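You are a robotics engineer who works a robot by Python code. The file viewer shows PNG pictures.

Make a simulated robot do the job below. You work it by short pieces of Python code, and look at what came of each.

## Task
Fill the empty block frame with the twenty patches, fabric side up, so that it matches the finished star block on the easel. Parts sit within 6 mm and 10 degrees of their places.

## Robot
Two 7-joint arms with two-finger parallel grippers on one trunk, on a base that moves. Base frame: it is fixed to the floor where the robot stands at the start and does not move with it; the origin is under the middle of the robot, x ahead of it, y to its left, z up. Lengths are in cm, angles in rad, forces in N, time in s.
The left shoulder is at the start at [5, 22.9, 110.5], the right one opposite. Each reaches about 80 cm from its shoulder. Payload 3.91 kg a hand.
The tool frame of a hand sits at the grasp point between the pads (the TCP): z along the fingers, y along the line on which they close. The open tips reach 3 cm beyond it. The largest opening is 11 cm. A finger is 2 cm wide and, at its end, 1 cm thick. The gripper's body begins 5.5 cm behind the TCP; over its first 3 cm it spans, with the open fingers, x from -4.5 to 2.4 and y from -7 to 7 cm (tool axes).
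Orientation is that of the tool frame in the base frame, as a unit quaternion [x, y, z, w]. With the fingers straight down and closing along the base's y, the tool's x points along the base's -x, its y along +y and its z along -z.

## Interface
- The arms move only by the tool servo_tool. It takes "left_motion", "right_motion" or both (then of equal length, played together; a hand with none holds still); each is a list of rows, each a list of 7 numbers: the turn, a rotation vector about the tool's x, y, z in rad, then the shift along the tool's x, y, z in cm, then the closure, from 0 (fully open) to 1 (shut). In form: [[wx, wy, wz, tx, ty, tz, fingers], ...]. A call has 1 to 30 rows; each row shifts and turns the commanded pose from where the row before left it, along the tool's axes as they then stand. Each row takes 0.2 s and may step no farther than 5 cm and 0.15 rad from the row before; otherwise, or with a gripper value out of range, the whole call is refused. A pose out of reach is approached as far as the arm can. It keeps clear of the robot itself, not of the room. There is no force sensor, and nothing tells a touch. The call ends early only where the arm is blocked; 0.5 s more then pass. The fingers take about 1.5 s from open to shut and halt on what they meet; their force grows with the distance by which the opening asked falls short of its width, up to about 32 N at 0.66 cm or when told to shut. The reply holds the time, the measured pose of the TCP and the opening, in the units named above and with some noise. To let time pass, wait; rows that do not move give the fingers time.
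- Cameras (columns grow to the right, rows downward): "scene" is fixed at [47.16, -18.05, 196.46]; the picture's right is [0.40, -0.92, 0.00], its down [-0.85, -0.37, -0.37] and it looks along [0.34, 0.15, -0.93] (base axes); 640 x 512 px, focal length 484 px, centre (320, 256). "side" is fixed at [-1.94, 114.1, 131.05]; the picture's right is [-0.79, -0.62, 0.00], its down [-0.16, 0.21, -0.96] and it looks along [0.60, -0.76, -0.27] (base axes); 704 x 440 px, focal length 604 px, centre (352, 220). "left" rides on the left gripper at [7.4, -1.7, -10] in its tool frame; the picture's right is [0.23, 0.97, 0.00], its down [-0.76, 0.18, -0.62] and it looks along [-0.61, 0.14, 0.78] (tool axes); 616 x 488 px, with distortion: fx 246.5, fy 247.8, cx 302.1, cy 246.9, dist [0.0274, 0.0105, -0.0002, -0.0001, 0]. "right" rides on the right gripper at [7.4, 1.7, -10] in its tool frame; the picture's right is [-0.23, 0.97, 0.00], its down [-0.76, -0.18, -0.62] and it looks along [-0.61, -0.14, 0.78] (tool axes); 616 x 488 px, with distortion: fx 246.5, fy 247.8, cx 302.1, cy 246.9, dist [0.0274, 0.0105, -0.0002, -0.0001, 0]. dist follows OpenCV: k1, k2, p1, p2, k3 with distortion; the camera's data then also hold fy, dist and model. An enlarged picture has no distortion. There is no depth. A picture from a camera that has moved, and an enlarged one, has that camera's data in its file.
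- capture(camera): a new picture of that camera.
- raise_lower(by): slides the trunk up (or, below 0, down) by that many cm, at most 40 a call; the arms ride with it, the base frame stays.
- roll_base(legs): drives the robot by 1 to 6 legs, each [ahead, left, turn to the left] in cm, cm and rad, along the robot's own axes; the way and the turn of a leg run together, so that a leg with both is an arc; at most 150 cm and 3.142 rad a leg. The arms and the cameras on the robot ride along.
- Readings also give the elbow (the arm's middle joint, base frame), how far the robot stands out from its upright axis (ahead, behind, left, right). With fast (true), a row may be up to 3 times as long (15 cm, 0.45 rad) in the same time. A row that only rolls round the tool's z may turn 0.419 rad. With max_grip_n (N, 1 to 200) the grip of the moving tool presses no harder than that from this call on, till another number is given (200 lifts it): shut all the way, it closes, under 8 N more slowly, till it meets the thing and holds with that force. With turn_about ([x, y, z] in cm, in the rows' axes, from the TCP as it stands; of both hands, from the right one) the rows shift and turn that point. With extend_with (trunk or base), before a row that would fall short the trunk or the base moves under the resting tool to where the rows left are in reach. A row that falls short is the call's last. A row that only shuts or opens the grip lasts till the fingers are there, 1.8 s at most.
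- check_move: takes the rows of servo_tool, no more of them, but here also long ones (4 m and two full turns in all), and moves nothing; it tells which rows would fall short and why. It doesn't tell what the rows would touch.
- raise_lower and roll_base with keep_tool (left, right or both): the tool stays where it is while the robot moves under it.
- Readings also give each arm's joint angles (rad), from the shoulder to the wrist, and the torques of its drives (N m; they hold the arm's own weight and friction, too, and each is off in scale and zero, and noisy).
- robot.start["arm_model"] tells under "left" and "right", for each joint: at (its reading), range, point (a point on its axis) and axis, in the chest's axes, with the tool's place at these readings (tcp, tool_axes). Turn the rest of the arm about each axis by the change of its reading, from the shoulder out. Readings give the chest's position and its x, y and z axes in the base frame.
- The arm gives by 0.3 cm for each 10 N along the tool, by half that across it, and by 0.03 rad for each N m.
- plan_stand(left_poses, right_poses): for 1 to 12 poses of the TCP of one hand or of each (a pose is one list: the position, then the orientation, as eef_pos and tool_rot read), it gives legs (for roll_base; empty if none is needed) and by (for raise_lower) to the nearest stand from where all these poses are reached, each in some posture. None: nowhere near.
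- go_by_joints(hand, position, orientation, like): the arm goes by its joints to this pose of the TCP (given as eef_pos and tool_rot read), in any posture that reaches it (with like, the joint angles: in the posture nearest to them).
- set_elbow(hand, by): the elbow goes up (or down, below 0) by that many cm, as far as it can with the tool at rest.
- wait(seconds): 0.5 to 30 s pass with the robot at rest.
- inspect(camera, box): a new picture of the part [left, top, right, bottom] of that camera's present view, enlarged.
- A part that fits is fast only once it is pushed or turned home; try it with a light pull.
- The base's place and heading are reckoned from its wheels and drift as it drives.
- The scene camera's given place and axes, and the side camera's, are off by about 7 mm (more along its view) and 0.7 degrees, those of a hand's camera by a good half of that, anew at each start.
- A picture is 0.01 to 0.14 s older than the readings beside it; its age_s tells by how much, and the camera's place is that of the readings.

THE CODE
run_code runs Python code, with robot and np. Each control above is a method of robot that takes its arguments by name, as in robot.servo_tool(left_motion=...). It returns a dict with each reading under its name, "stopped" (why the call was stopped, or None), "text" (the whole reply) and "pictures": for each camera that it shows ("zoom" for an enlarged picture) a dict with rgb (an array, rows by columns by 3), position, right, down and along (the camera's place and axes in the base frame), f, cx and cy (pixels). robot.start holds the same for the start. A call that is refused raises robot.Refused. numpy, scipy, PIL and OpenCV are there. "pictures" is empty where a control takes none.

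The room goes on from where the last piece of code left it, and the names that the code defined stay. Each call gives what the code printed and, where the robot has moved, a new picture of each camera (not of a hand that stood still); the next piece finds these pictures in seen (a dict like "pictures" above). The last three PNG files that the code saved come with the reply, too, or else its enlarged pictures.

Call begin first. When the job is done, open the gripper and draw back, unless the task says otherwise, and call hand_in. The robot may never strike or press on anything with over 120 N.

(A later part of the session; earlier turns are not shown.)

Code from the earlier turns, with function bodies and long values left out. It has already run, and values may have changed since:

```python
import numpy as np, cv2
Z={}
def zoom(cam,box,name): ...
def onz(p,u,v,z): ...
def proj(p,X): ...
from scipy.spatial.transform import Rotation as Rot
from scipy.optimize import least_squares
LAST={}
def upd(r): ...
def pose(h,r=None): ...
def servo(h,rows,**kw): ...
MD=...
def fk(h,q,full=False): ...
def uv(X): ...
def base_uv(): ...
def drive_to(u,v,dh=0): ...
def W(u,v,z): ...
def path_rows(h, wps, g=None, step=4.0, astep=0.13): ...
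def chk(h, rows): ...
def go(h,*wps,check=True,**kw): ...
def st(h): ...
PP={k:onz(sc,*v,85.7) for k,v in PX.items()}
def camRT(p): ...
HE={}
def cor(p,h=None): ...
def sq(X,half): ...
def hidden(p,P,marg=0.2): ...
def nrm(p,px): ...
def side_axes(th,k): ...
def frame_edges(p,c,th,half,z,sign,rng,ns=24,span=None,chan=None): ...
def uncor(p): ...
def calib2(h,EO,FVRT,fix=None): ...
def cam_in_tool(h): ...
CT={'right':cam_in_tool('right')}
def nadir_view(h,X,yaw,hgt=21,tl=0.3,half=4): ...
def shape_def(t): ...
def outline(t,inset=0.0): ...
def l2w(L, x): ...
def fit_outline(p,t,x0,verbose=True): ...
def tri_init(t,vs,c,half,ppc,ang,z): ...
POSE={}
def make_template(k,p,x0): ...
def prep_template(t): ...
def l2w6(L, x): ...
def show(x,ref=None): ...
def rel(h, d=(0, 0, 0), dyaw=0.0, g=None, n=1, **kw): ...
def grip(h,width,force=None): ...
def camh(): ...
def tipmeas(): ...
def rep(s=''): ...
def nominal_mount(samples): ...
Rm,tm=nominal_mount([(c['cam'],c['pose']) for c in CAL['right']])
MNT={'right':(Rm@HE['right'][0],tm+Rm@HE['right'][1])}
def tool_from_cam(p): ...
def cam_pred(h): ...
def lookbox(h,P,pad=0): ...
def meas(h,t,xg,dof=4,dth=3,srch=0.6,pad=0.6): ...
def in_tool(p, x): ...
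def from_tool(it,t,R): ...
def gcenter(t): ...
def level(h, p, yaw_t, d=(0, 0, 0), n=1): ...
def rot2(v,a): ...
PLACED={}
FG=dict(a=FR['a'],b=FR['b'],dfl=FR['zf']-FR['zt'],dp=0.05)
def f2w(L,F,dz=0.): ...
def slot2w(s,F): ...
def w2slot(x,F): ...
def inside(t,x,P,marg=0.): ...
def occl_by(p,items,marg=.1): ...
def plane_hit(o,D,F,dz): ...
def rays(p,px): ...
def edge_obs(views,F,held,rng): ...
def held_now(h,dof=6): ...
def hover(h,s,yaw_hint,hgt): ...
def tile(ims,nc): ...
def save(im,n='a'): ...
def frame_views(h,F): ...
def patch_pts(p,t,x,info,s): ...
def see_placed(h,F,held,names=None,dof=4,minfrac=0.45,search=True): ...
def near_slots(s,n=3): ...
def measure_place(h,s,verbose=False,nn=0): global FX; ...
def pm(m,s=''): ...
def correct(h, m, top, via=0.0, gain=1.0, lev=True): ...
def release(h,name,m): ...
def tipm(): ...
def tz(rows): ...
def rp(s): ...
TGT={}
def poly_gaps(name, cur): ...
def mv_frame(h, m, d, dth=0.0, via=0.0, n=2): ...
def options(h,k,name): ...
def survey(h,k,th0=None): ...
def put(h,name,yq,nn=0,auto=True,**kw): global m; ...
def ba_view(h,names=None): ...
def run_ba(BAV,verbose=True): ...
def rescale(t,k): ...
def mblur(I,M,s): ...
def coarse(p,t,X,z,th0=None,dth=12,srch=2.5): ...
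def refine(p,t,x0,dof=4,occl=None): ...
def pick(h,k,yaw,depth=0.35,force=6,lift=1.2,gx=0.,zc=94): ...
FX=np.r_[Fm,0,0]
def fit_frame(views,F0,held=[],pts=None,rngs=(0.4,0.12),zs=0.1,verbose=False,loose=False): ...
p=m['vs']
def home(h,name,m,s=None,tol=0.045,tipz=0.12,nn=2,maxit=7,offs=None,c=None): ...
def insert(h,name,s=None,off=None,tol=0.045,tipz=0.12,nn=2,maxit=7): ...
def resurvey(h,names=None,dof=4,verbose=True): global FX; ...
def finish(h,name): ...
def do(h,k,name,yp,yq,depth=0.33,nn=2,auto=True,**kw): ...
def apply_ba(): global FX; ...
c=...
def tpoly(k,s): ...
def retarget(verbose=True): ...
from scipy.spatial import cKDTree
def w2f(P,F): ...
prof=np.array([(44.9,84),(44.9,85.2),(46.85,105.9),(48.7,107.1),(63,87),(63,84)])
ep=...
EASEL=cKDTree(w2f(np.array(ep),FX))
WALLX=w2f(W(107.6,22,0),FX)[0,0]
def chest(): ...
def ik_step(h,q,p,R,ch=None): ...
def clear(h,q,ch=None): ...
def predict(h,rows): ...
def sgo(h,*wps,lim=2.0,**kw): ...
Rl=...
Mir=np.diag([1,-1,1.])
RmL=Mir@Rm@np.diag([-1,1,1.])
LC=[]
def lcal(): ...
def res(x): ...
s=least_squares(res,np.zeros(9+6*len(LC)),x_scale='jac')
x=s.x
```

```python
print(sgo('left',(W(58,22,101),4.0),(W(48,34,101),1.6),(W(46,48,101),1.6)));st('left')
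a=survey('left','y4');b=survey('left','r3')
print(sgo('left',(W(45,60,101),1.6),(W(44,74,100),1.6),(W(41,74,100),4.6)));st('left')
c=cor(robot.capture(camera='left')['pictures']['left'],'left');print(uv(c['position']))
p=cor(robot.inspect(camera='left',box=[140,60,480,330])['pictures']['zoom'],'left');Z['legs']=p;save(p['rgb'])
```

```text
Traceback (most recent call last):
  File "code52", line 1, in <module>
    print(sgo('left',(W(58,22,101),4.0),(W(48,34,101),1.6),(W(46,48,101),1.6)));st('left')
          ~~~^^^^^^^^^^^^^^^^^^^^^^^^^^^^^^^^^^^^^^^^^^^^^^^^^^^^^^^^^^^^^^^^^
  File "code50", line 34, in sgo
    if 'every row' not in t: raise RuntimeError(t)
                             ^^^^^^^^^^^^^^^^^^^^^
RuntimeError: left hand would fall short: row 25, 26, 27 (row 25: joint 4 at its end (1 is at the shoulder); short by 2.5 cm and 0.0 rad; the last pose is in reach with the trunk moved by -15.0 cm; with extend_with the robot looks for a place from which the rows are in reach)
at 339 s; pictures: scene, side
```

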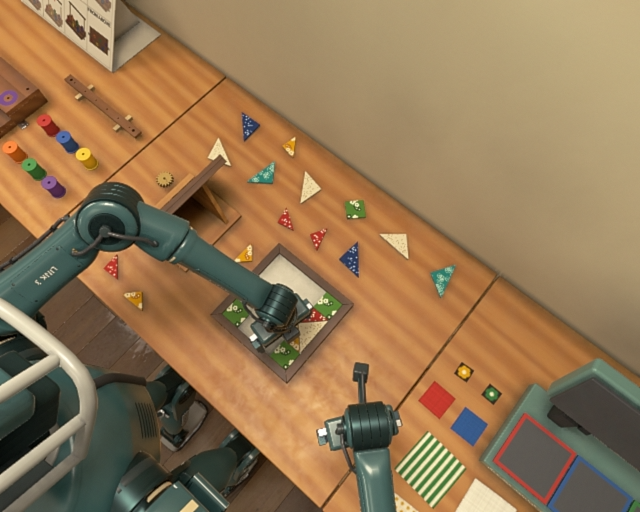

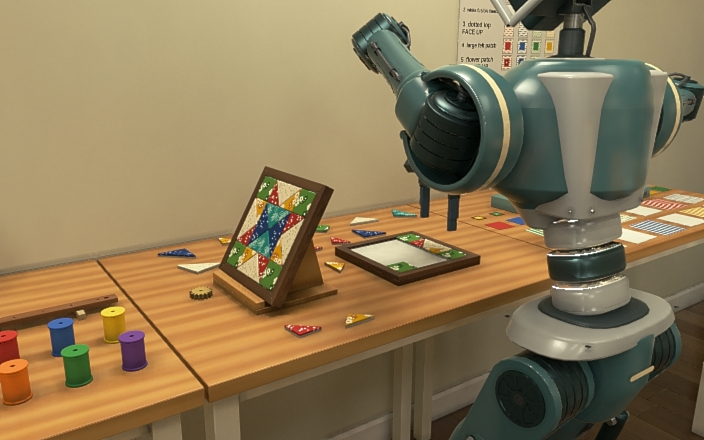

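```python
print(sgo('left',(W(60,22,108),3.2),(W(58,30,117),2.6)));st('left')
go('right',(W(50,-20,104),-3.2),(W(41,-27,100),-4.6));st('right')
p=cor(robot.inspect(camera='right',box=[130,30,470,300])['pictures']['zoom'],'right');Z['legs']=p
def legs_overlay(p,v0,u0):
    im=p['rgb'].copy()
    for u_ in np.arange(u0-5,u0+21,5):
        q=proj(p,np.array([W(u_,v0,z) for z in(60,70,77,84)]))
        cv2.polylines(im,[q.astype(np.int32)],False,(255,0,0),1)
        for a in q: cv2.circle(im,tuple(a.astype(int)),2,(255,255,0),-1)
        cv2.putText(im,'%d'%round(u_-u0),tuple((q[0]+[-5,-5]).astype(int)),0,.4,(255,255,255),1)
    return im
u0,v0,_=base_uv();print(uv(p['position']),u0,v0)
save(cv2.resize(legs_overlay(p,v0-15,u0),None,fx=1.5,fy=1.5))
```

```text
(np.float64(13.5), 'easel-finger')
left uvz [ 57.781  30.074 117.08 ] yaw 2.6006 tilt mrad [0.245 1.985] open 10.99 q [ 2.225  0.422 -1.768  1.874 -0.977  1.492  0.815] elb [ 49.429  58.995 137.19 ] chest z 119.94
right uvz [ 40.929 -27.234  99.91 ] yaw -4.5930 tilt mrad [3.863 2.258] open 10.99 q [ 1.606  2.187 -1.627  2.155 -1.6    1.56   1.433] elb [ 11.139 -24.541 119.34 ] chest z 120.09
[ 39.676 -34.642 109.987] 21.66522343888751 24.520670735994955
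at 347 s; pictures: scene, right, left, side, a.png
```

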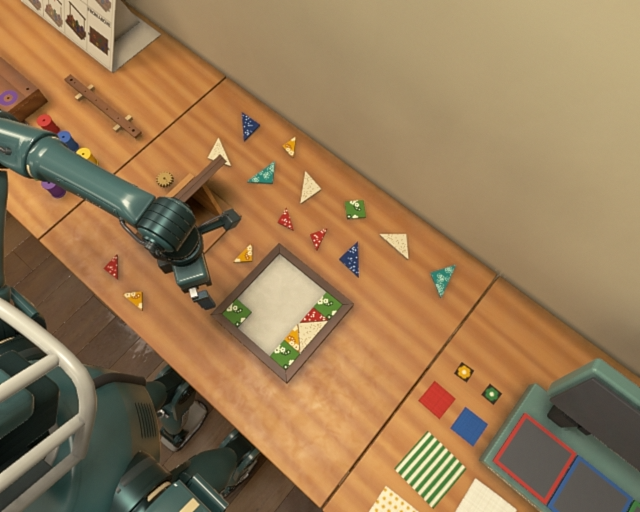

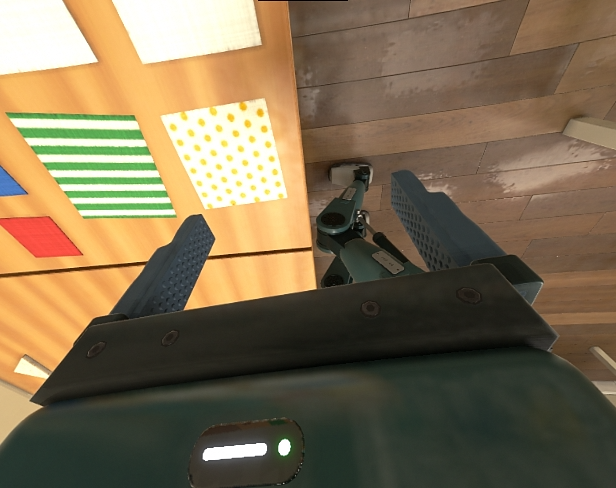

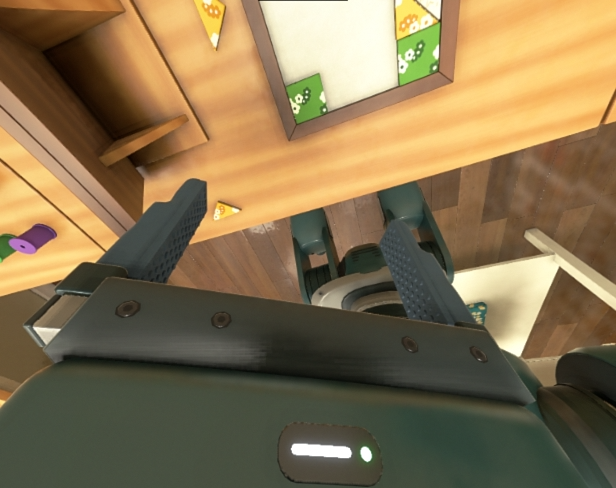

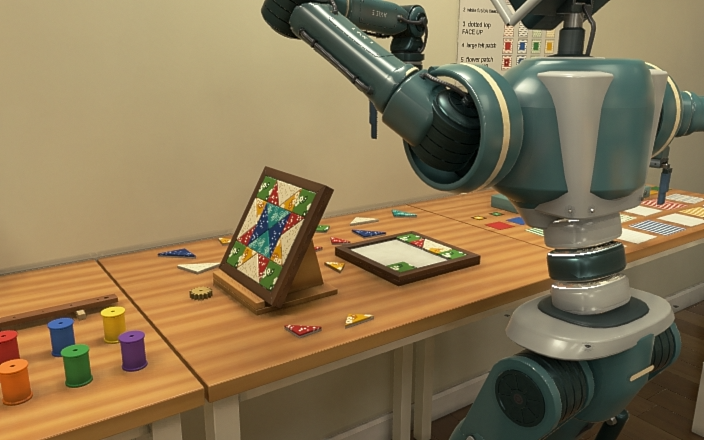

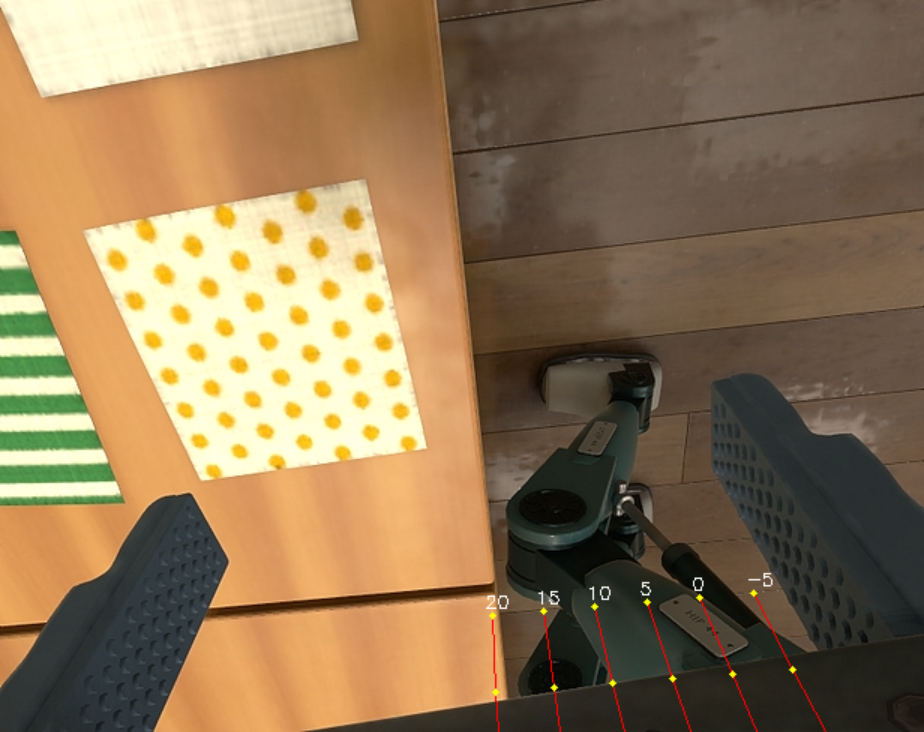

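```python
go('right',(W(39,-26,98),-4.6,(0.5,0)));st('right')
p=cor(robot.inspect(camera='right',box=[200,40,500,290])['pictures']['zoom'],'right');Z['legs']=p
save(cv2.resize(np.clip(legs_overlay(p,v0-15,u0)*1.3,0,255).astype(np.uint8),None,fx=1.5,fy=1.5))
zs=zoom('side',[150,280,400,440],'b')
```

```text
right uvz [ 39.078 -25.853  98.11 ] yaw -4.5970 tilt mrad [500.435   0.554] open 10.99 q [ 1.681  2.194 -1.773  1.881 -1.189  1.628  1.159] elb [ 10.996 -24.449 117.82 ] chest z 119.74
b 1662.2 563.8 -165.0 (440, 704, 3)
at 349 s; pictures: scene, right, side, a.png, b.png
```

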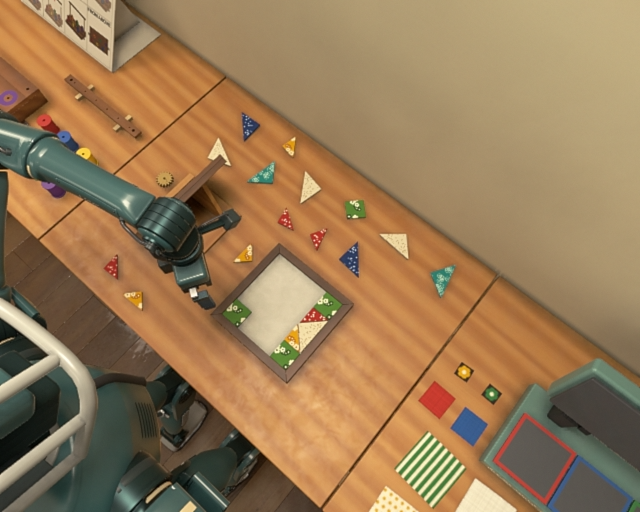

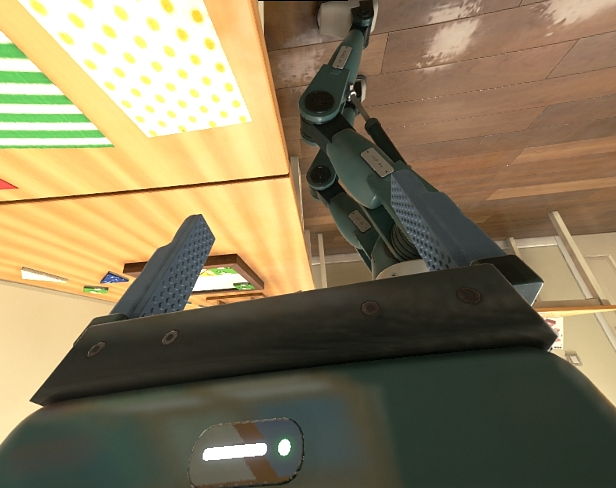

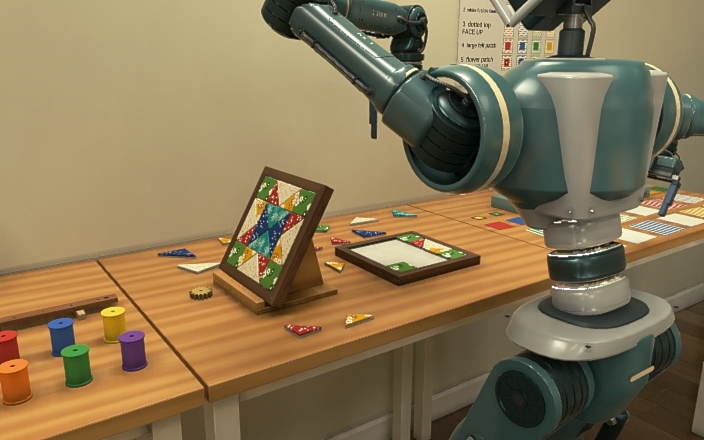

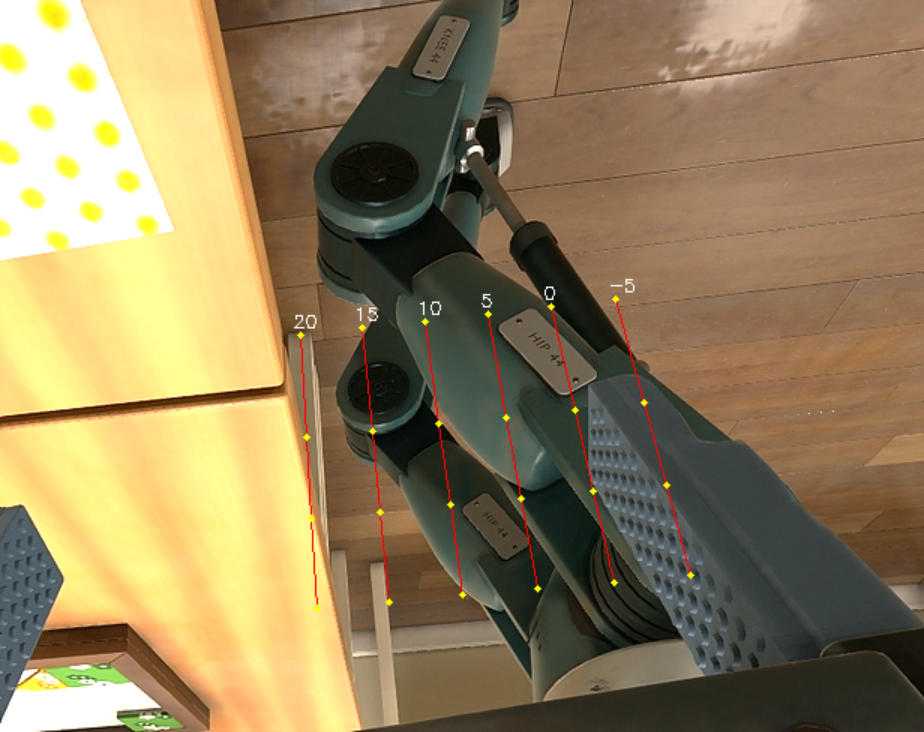

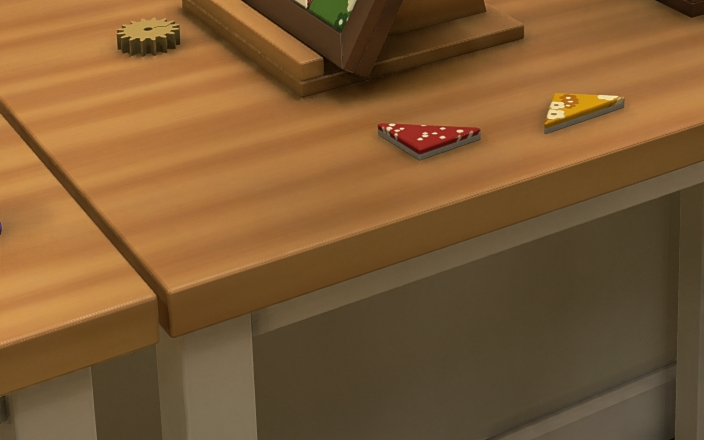

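```python
go('right',(W(44,-24,102),-4.4),(W(52,-8,110),-2.6))
print(sgo('left',(W(62,55,117),2.85),(W(58,70,114),2.85)))
drive_to(22,46)
st('left');st('right')
print(sgo('left',(W(56,78,111),2.85)))
upd(robot.raise_lower(by=-10));st('left');st('right');print(LAST['stands out'],base_uv())
```

```text
(np.float64(6.6), 'easel-finger')
None (np.float64(22.08866983287478), np.float64(45.856014491168416), np.float64(0.008089251406344589))
left uvz [ 58.468  90.841 113.95 ] yaw 2.8526 tilt mrad [-4.005  1.987] open 10.99 q [ 2.274  1.449 -1.916  1.813 -1.398  1.892  0.08 ] elb [ 31.157  99.199 123.06 ] chest z 120.01
right uvz [ 52.211  12.641 109.89 ] yaw -2.6060 tilt mrad [-4.466  0.216] open 10.99 q [ 1.639  1.491 -1.283  2.302 -1.325  1.833  0.318] elb [ 31.754  -7.949 120.55 ] chest z 120.01
(np.float64(19.3), 'easel-finger')
left uvz [ 55.884  78.129 101.05 ] yaw 2.8501 tilt mrad [-2.001 -0.004] open 10.99 q [ 2.244  1.326 -1.951  2.164 -1.285  1.712  0.527] elb [ 34.278  98.319 115.06 ] chest z 110.08
right uvz [ 52.326  12.571 100.12 ] yaw -2.6080 tilt mrad [-3.661 -1.61 ] open 10.99 q [ 1.655  1.491 -1.299  2.302 -1.325  1.831  0.319] elb [ 31.841  -7.65  111.11 ] chest z 110.08
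[44.2, 29.5, 59.1, 60.0] (np.float64(22.09242108987243), np.float64(45.87805826740883), np.float64(0.008089251406344589))
at 363 s; pictures: scene, right, left, side
```

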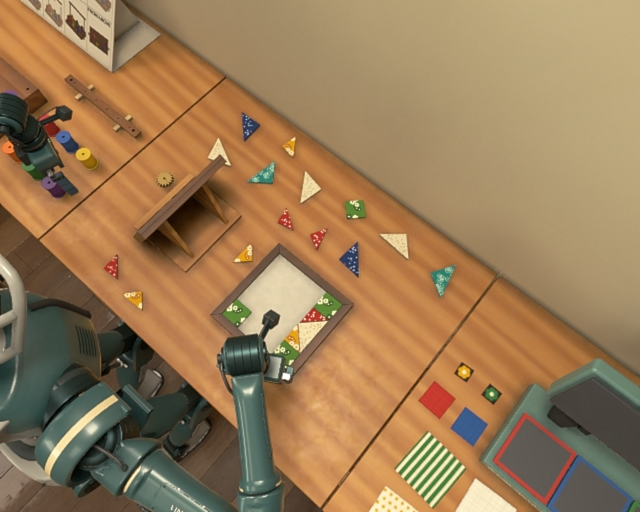

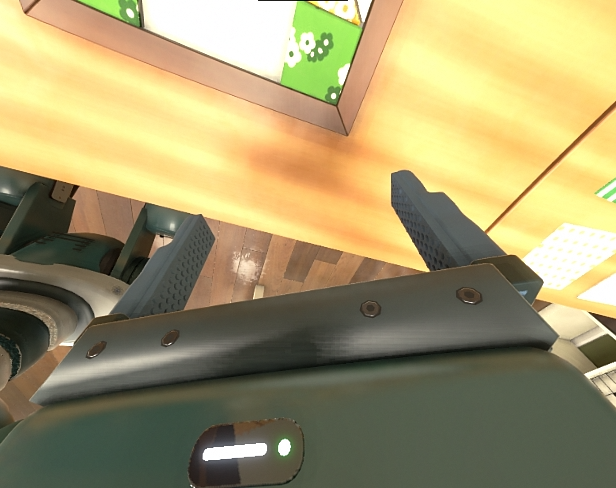

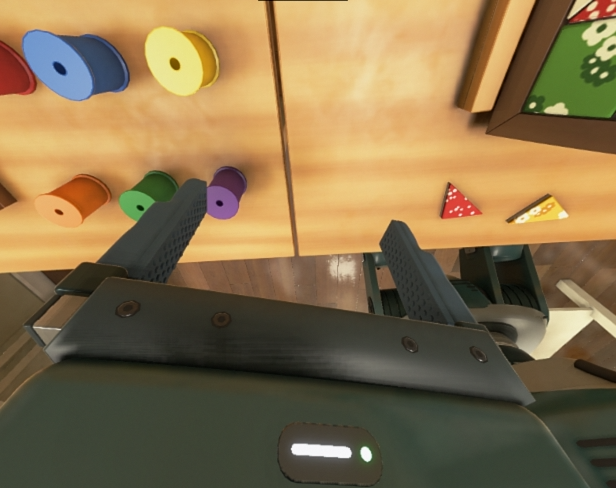

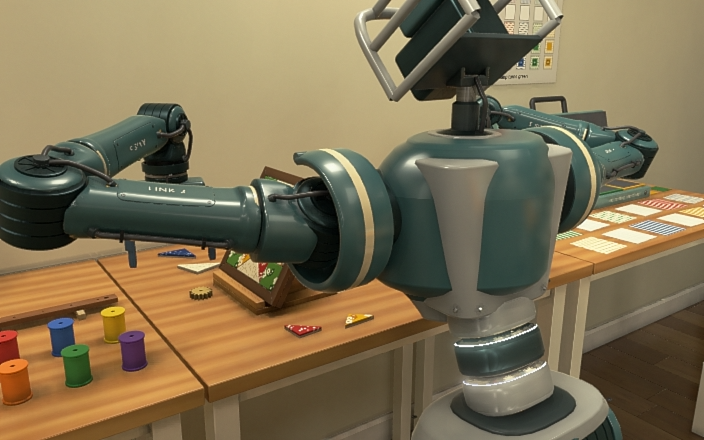

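```python
def relocate(h):
    global FX
    vs=frame_views(h,FX);F,sd=fit_frame(vs,FX,[],rngs=(1.2,0.4),loose=True)
    sp={}
    c=cam_pred(h);c['tool']=pose(h);c['open']=LAST[h+'_opening'];Fs=[]
    for k in sorted(PLACED,key=lambda k:(k[0]!='g',np.linalg.norm(slot2w(PLACED[k],FX)[:2]-pose(h)[0][:2]))):
        xg=slot2w(PLACED[k],FX)[:4]
        if hidden(c,l2w(outline(k[0],-.3),xg),.3).any(): continue
        p,x,q=meas(h,k[0],xg,4,4,2.5,2.5)
        if q>0.97:
            th=x[2]-PLACED[k][2];Fs.append(np.r_[x[:2]-rot2(PLACED[k][:2],th),th,x[3]-FG['dp'],0,0]);break
    if not Fs: raise RuntimeError('no patch seen')
    F,sd=fit_frame(vs,Fs[0],[],rngs=(.3,.12),loose=True,verbose=True)
    print('from patch',show(Fs[0]),'was',show(FX))
    if np.linalg.norm(F[:2]-Fs[0][:2])>0.3 or sd[:2].max()>.05: F=Fs[0]
    old=FX.copy();FX=np.r_[F[:3],0.5*(F[3]+old[3]),0,0]
    for D in(POSE,PP):
        for k in D:
            D[k][:2]=FX[:2]+rot2(D[k][:2]-old[:2],FX[2]-old[2])
            if D is POSE: D[k][2]+=FX[2]-old[2]
go('right',(W(60,19,101),-2.9))
relocate('right')
u0,v0,_=base_uv()
go('right',(W(50,0,100),-3.6),(W(38,-4,97),-4.6,(0.85,0)));st('right')
p=cor(robot.inspect(camera='right',box=[150,20,470,290])['pictures']['zoom'],'right')
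def prof_overlay(p,v0,u0):
    im=np.clip(p['rgb']*1.3,0,255).astype(np.uint8)
    for u_ in np.arange(u0-5,u0+21,5):
        q=proj(p,np.array([W(u_,v0,z) for z in(70,77,84,95,107)]))
        cv2.polylines(im,[q.astype(np.int32)],False,(255,0,0),1)
        for a in q: cv2.circle(im,tuple(a.astype(int)),2,(255,255,0),-1)
        cv2.putText(im,'%d'%round(u_-u0),tuple((q[0]+[-5,-5]).astype(int)),0,.4,(255,255,255),1)
    return im
save(cv2.resize(prof_overlay(p,v0,u0),None,fx=1.5,fy=1.5))
print('chest vent',uv(onz(seen['scene'],92,335,112))-[u0,v0,0],uv(onz(seen['scene'],92,335,105))-[u0,v0,0])
```

```text
frame [u 66.656 v 20.668 th 0.27 z 86.197 sl -0.0 0.0] sd [0.006 0.007 0.008] fW:24(-0.001) fS:56(-0.000) oW:37(0.001) oS:82(0.000) oE:29(0.001) 
from patch [u 66.660 v 20.664 th 0.23 z 86.184] was [u 66.652 v 21.114 th 0.12 z 86.234]
right uvz [37.803 -4.26  96.97 ] yaw -4.5933 tilt mrad [856.665   2.595] open 10.99 q [ 1.388  2.171 -1.527  1.719 -0.707  1.819  1.059] elb [ 12.153  -3.946 112.73 ] chest z 110.04
chest vent [ 16.366  -6.727 112.   ] [ 15.379  -3.187 105.   ]
at 368 s; pictures: scene, right, side, a.png
```

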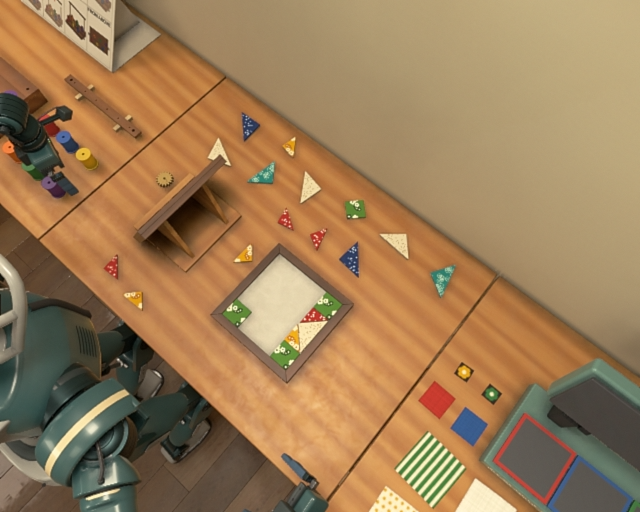

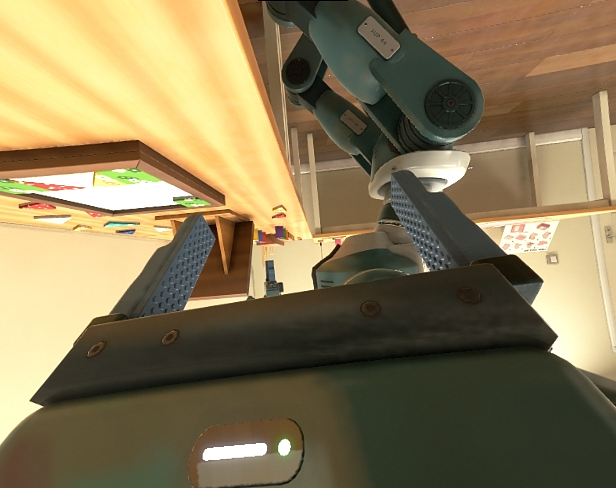

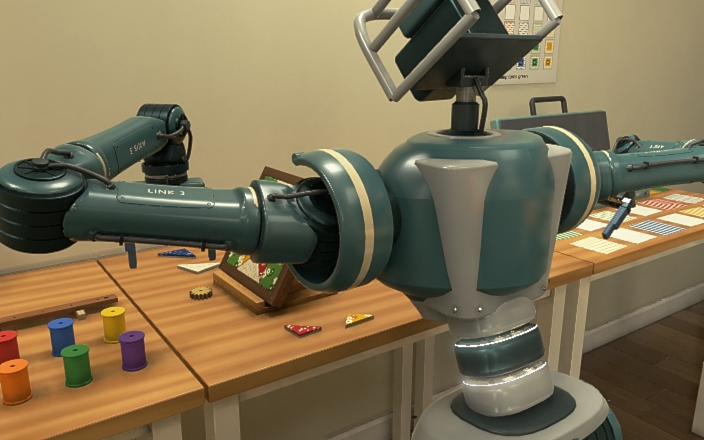

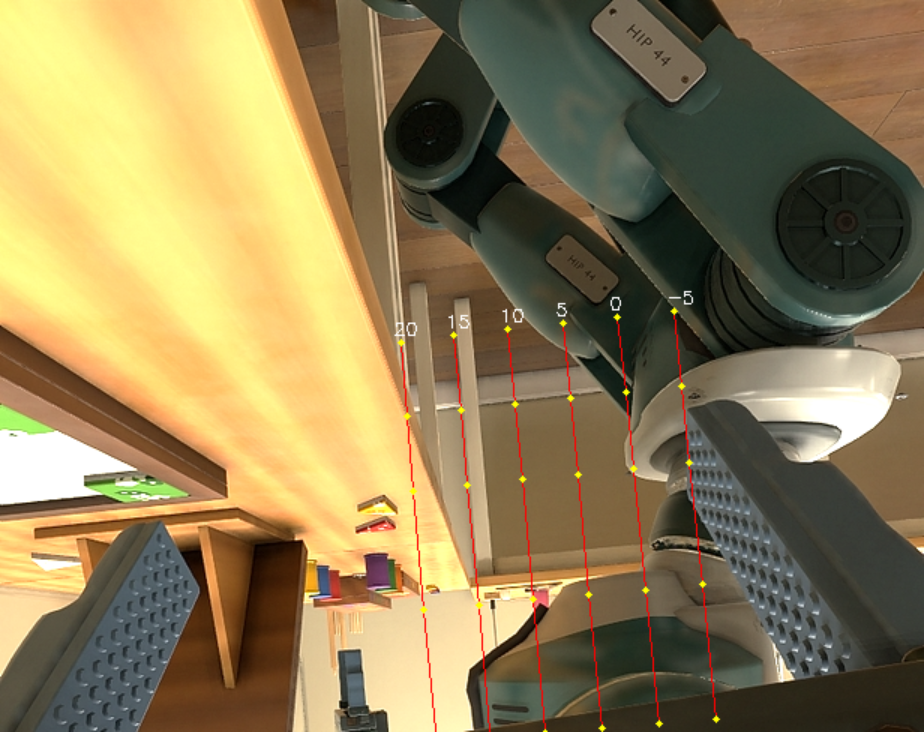

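```python
go('right',(W(44,-4,99),-4.4,(0.3,0)),(W(52,8,101),-2.6))
drive_to(30,46);drive_to(34.8,46)
st('left');st('right')
go('right',(W(68,16,101),-2.0))
relocate('right')
print(clear('left',LAST['left_joint angles']),clear('right',LAST['right_joint angles']),uv(chest()[0]))
```

```text
stopped in leg 1: the robot was blocked; the commanded pose is now the measured one (np.float64(28.304215124032353), np.float64(46.07303230971994), np.float64(0.007089251406344588))
stopped in leg 1: the robot was blocked (the scanner: something stands in the base's way); the commanded pose is now the measured one (np.float64(28.79229663868902), np.float64(45.39570193608352), np.float64(0.003089251406344584))
left uvz [ 62.901  78.151 100.99 ] yaw 2.8501 tilt mrad [-2.001 -0.004] open 10.99 q [ 2.208  1.328 -1.901  2.161 -1.285  1.728  0.531] elb [ 41.663  98.264 114.62 ] chest z 109.76
right uvz [ 59.009   8.154 100.92 ] yaw -2.6060 tilt mrad [-7.318 -3.227] open 10.99 q [ 1.367  1.595 -0.986  2.225 -1.335  1.871  0.138] elb [ 35.387  -8.036 110.45 ] chest z 109.76
frame [u 66.527 v 20.626 th 0.26 z 86.346 sl -0.0 0.0] sd [0.004 0.007 0.006] fN:18(0.001) fW:10(0.002) fS:28(0.000) oN:29(0.000) oW:19(-0.003) oS:52(0.000) oE:75(-0.000) 
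from patch [u 66.518 v 20.615 th 0.22 z 86.336] was [u 66.656 v 20.668 th 0.27 z 86.215]
(np.float64(13.9), 'easel-finger') (np.float64(21.5), 'easel-cam') [ 29.074  45.774 109.77 ]
at 380 s; pictures: scene, right, left, side, 970_zoom.png, 971_zoom.png, 972_zoom.png
```

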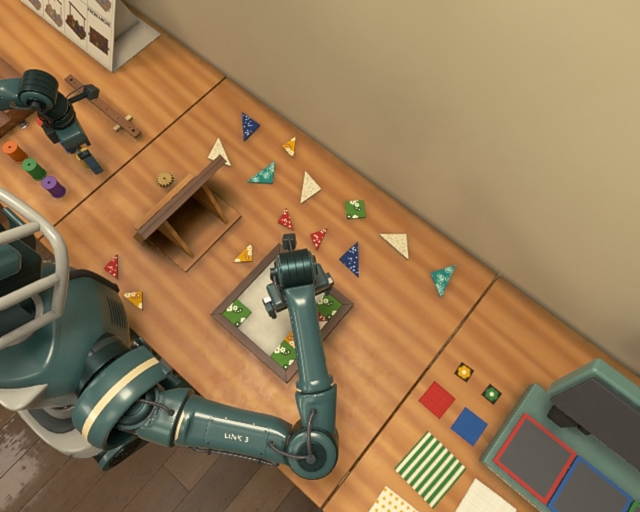

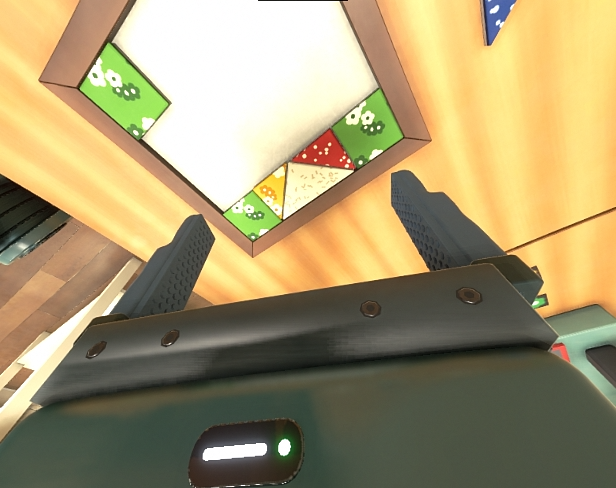

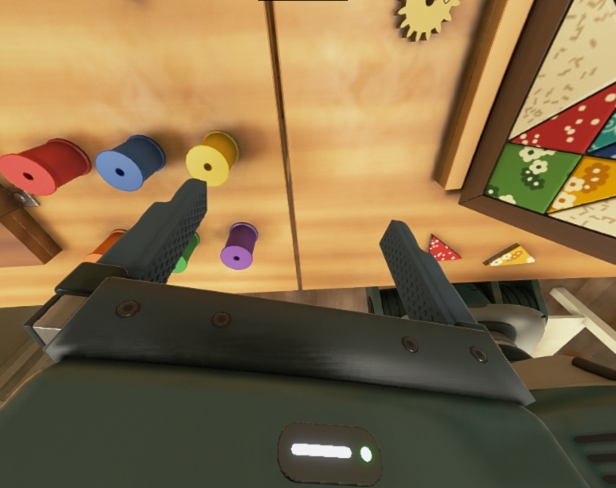

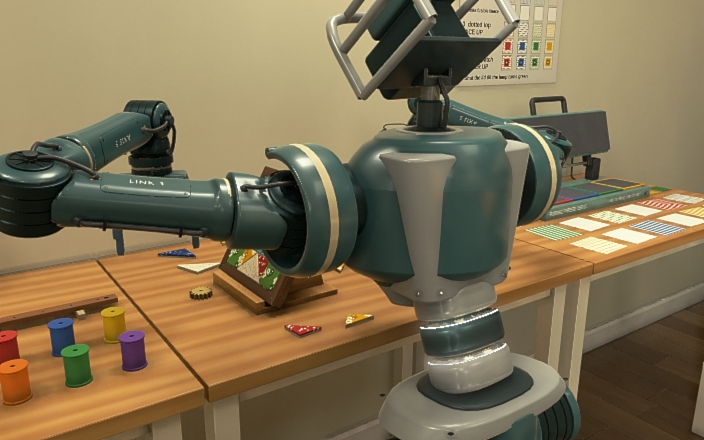

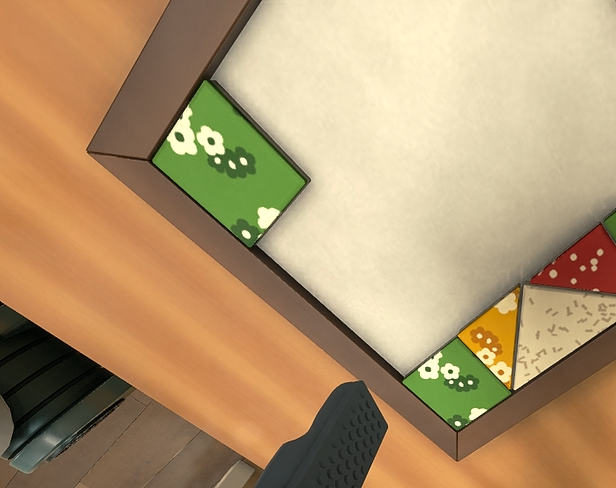

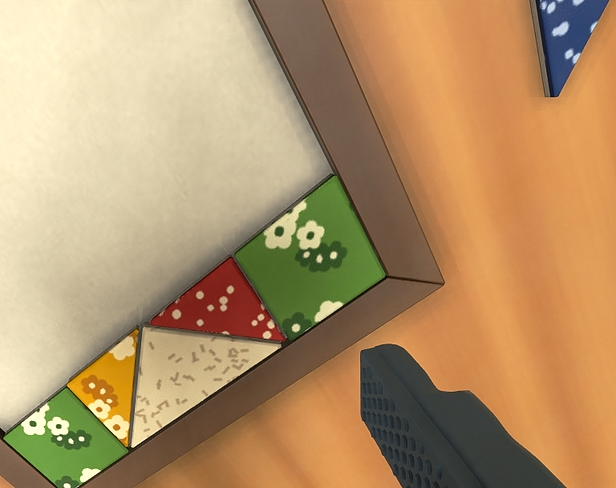

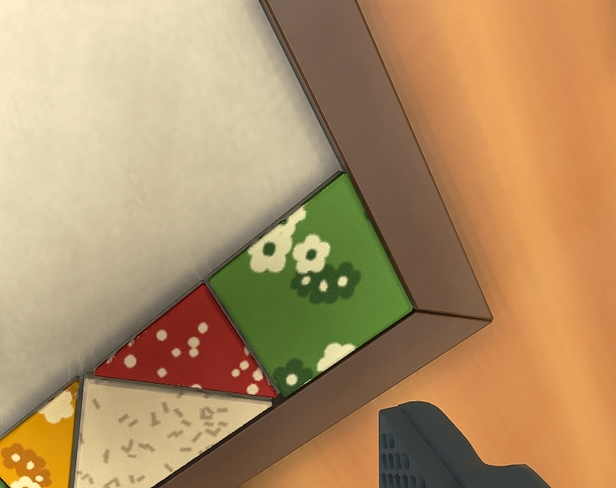

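```python
u0,v0,_=base_uv()
go('right',(W(56,0,100),-3.4),(W(39,-8,98),-4.6,(0.3,0)));st('right')
p=cor(robot.inspect(camera='right',box=[190,0,430,220])['pictures']['zoom'],'right')
save(np.clip(p['rgb']*1.4,0,255).astype(np.uint8));Z['u']=p
print(LAST['text'])
```

```text
right uvz [38.871 -8.116 98.21 ] yaw -4.6007 tilt mrad [304.037   1.823] open 10.99 q [ 1.361  2.429 -1.33   1.948 -1.112  1.737  1.037] elb [ 12.803   1.101 114.79 ] chest z 109.79
t: 385.2
left_eef_pos: [82.85, 56.45, 100.95]
left_tool_rot: [0.957, -0.289, 0.0, 0.001]
left_opening: 10.99
left_joint angles: [2.203, 1.33, -1.897, 2.162, -1.286, 1.728, 0.531]
left_joint torques: [9.7, -3.73, 7.28, -2.03, 0.3, -0.13, 0.21]
left_elbow: [68.44, 81.9, 114.62]
right_eef_pos: [34.83, -19.07, 98.21]
right_tool_rot: [-0.632, 0.76, 0.084, 0.126]
right_opening: 10.99
right_joint angles: [1.361, 2.429, -1.33, 1.948, -1.112, 1.737, 1.037]
right_joint torques: [-4.59, 2.62, 5.54, 0.04, -0.01, 0.17, -0.05]
right_elbow: [12.57, -2.67, 114.79]
right joints allow a turn about the tool's z of: [2.269, -4.014]
trunk travel left (down, up): [-31.7, 18.6]
robot x, y, heading: [40.75, 35.06, -0.292]
stands out: [44.2, 29.5, 59.1, 67.1]
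chest position: [41.15, 35.34, 109.79]
chest axes: [[0.9592, -0.2827, 0.0], [0.2827, 0.9592, 0.0001], [-0.0001, -0.0001, 1.0]]
at 385 s; pictures: scene, right, side, a.png
```

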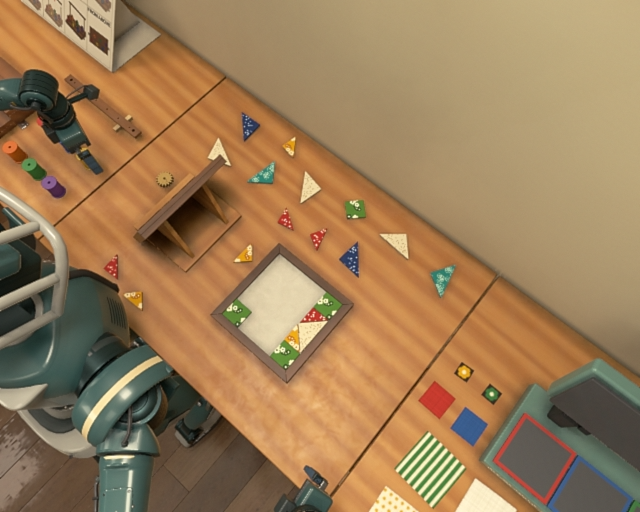

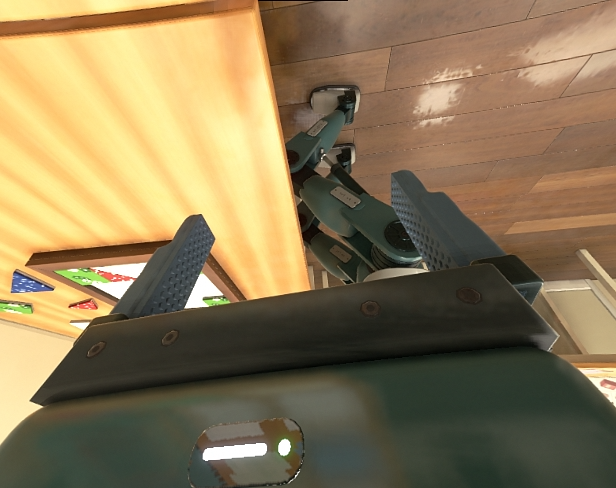

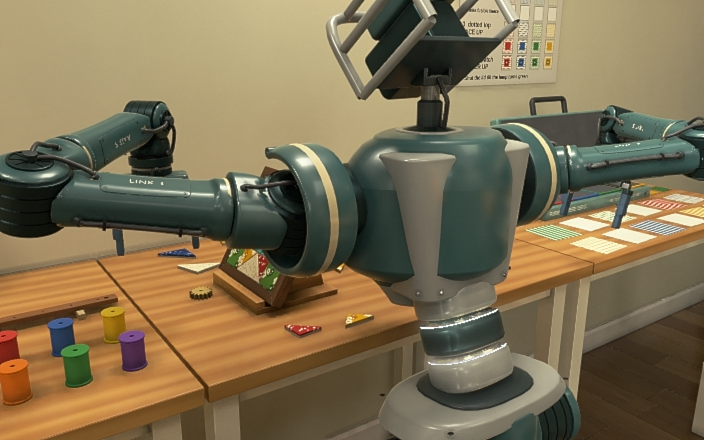

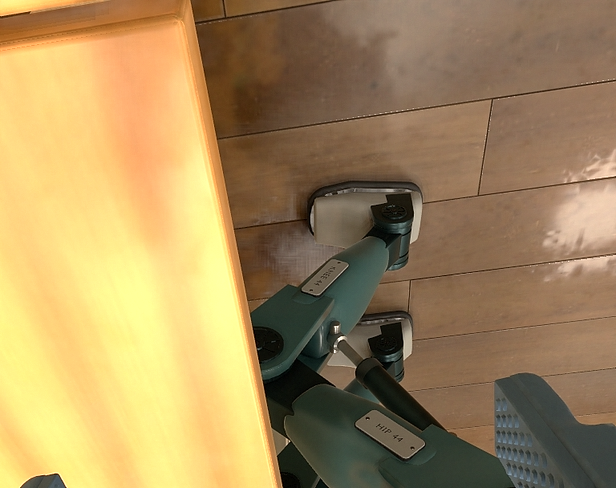

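```python
print(sgo('left',(W(55,92,103),2.85),(W(40,100,101),4.4),(W(34,100,97),4.6,(-0.3,0))));st('left')
p=cor(robot.inspect(camera='left',box=[170,0,450,240])['pictures']['zoom'],'left')
save(np.clip(p['rgb']*1.4,0,255).astype(np.uint8));Z['u2']=p;print(uv(p['position']))
```

```text
(np.float64(23.2), 'easel-upper')
left uvz [34.067 99.874 96.84 ] yaw 4.5998 tilt mrad [-303.589   -0.69 ] open 10.99 q [ 1.363  2.538 -1.396  1.96  -1.133  1.723  0.902] elb [  9.642  87.768 115.12 ] chest z 109.74
[ 33.109 110.679 104.269]
at 391 s; pictures: scene, left, side, a.png
```

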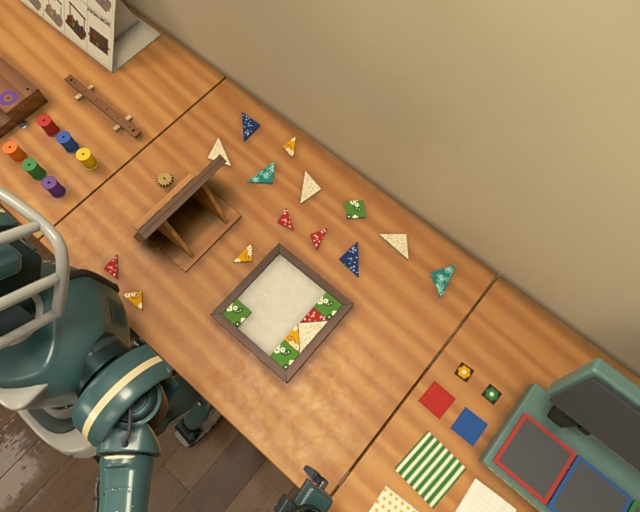

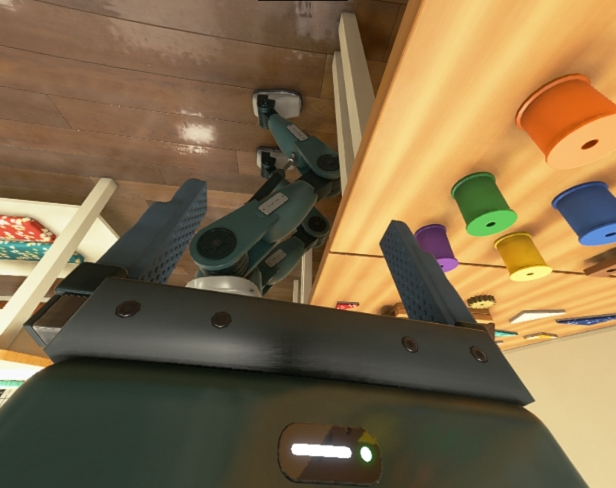

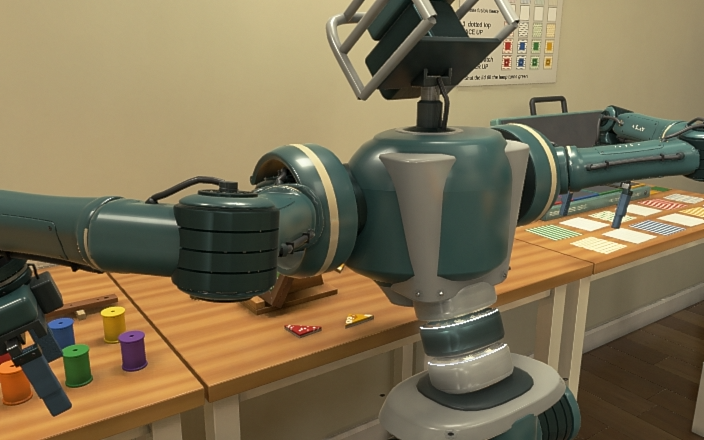

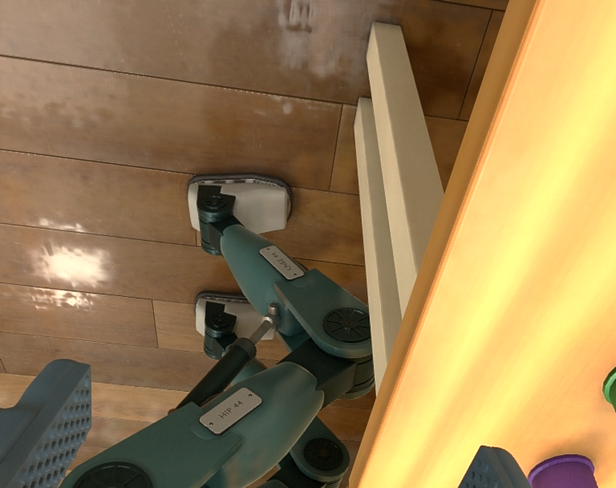

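```python
p=Z['u2'];print('leg foot',uv(onz(p,358,98,0)),uv(onz(p,354,120,0)),'foot tip',uv(onz(p,293,200,2)))
print(sgo('left',(W(42,100,101),4.4),(W(55,92,103),2.85),(W(56,80,103),2.85)))
go('right',(W(48,-4,101),-4.0),(W(58,8,102),-2.6))
def step(a,l=0.):
    t0=LAST['t'];r=upd(robot.roll_base(legs=[[float(a),float(l),0.]]));print('step',a,l,'dt %.1f'%(r['t']-t0),np.round(base_uv(),2),r['stopped'],[ (k,v) for k,v in r.items() if 'crawl' in str(k) or 'slow' in str(k)]);return r['stopped']
step(-4);step(-4);step(-4);step(-4)
step(0,-8)
print(clear('left',LAST['left_joint angles']))
for i in range(3):
    if step(4): break
```

```text
leg foot [44.676 77.309  0.   ] [44.678 74.152  0.   ] foot tip [35.784 60.716  2.   ]
(np.float64(16.8), 'easel-finger')
step -4 0.0 dt 1.1 [25.34 45.97  0.01] None []
step -4 0.0 dt 1.1 [21.37 45.65  0.01] None []
step -4 0.0 dt 1.1 [17.26 45.61  0.01] None []
step -4 0.0 dt 1.2 [13.33 45.57  0.01] None []
step 0 -8 dt 1.6 [13.43 37.97  0.01] None []
(np.float64(19.9), 'easel-finger')
step 4 0.0 dt 1.1 [17.45 38.41  0.01] None []
step 4 0.0 dt 1.2 [21.17 38.3   0.01] None []
step 4 0.0 dt 1.1 [24.61 38.29  0.01] None []
at 410 s; pictures: scene, right, left, side
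```

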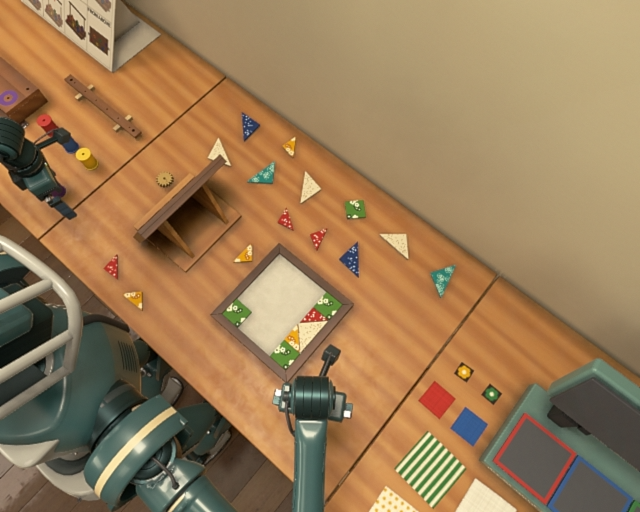

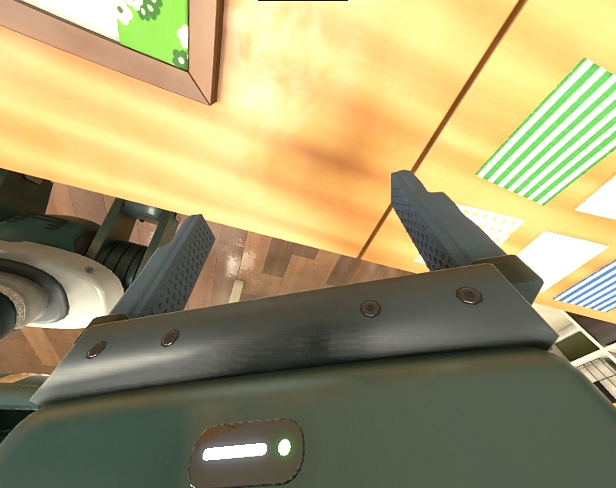

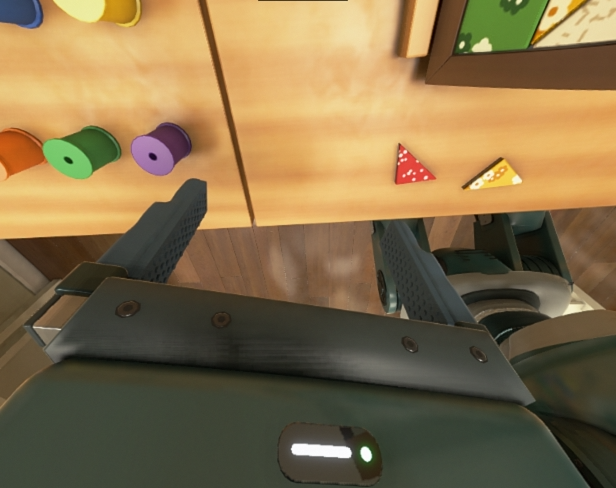

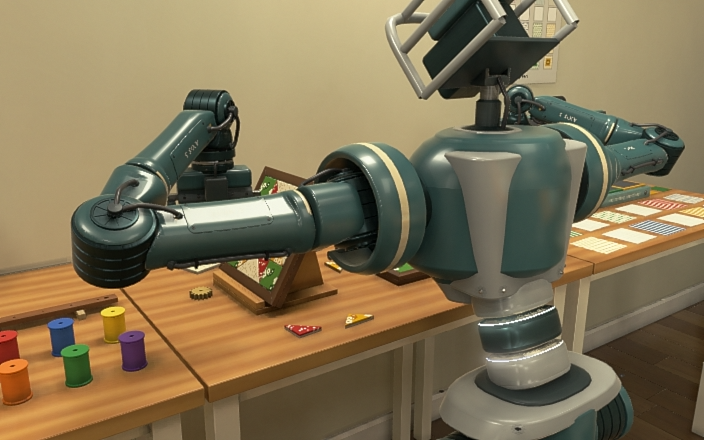

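```python
print(sgo('left',(W(57,76,103),2.85)))
while base_uv()[0]<34.2:
    t0=LAST['t']
    if step(min(2.0,35-base_uv()[0])) or LAST['t']-t0>1.6: break
print(clear('left',LAST['left_joint angles']),LAST['stands out'])
```

```text
(np.float64(13.4), 'easel-finger')
step 2.0 0.0 dt 1.0 [26.97 38.61  0.01] None []
step 2.0 0.0 dt 1.0 [28.66 38.31  0.01] None []
step 2.0 0.0 dt 2.1 [29.21 38.39  0.02] stopped in leg 1: the robot was blocked (the scanner: something stands in the base's way); the commanded pose is now the measured one []
(np.float64(13.5), 'easel-finger') [42.3, 29.5, 60.0, 60.2]
at 415 s; pictures: scene, right, left, side
```

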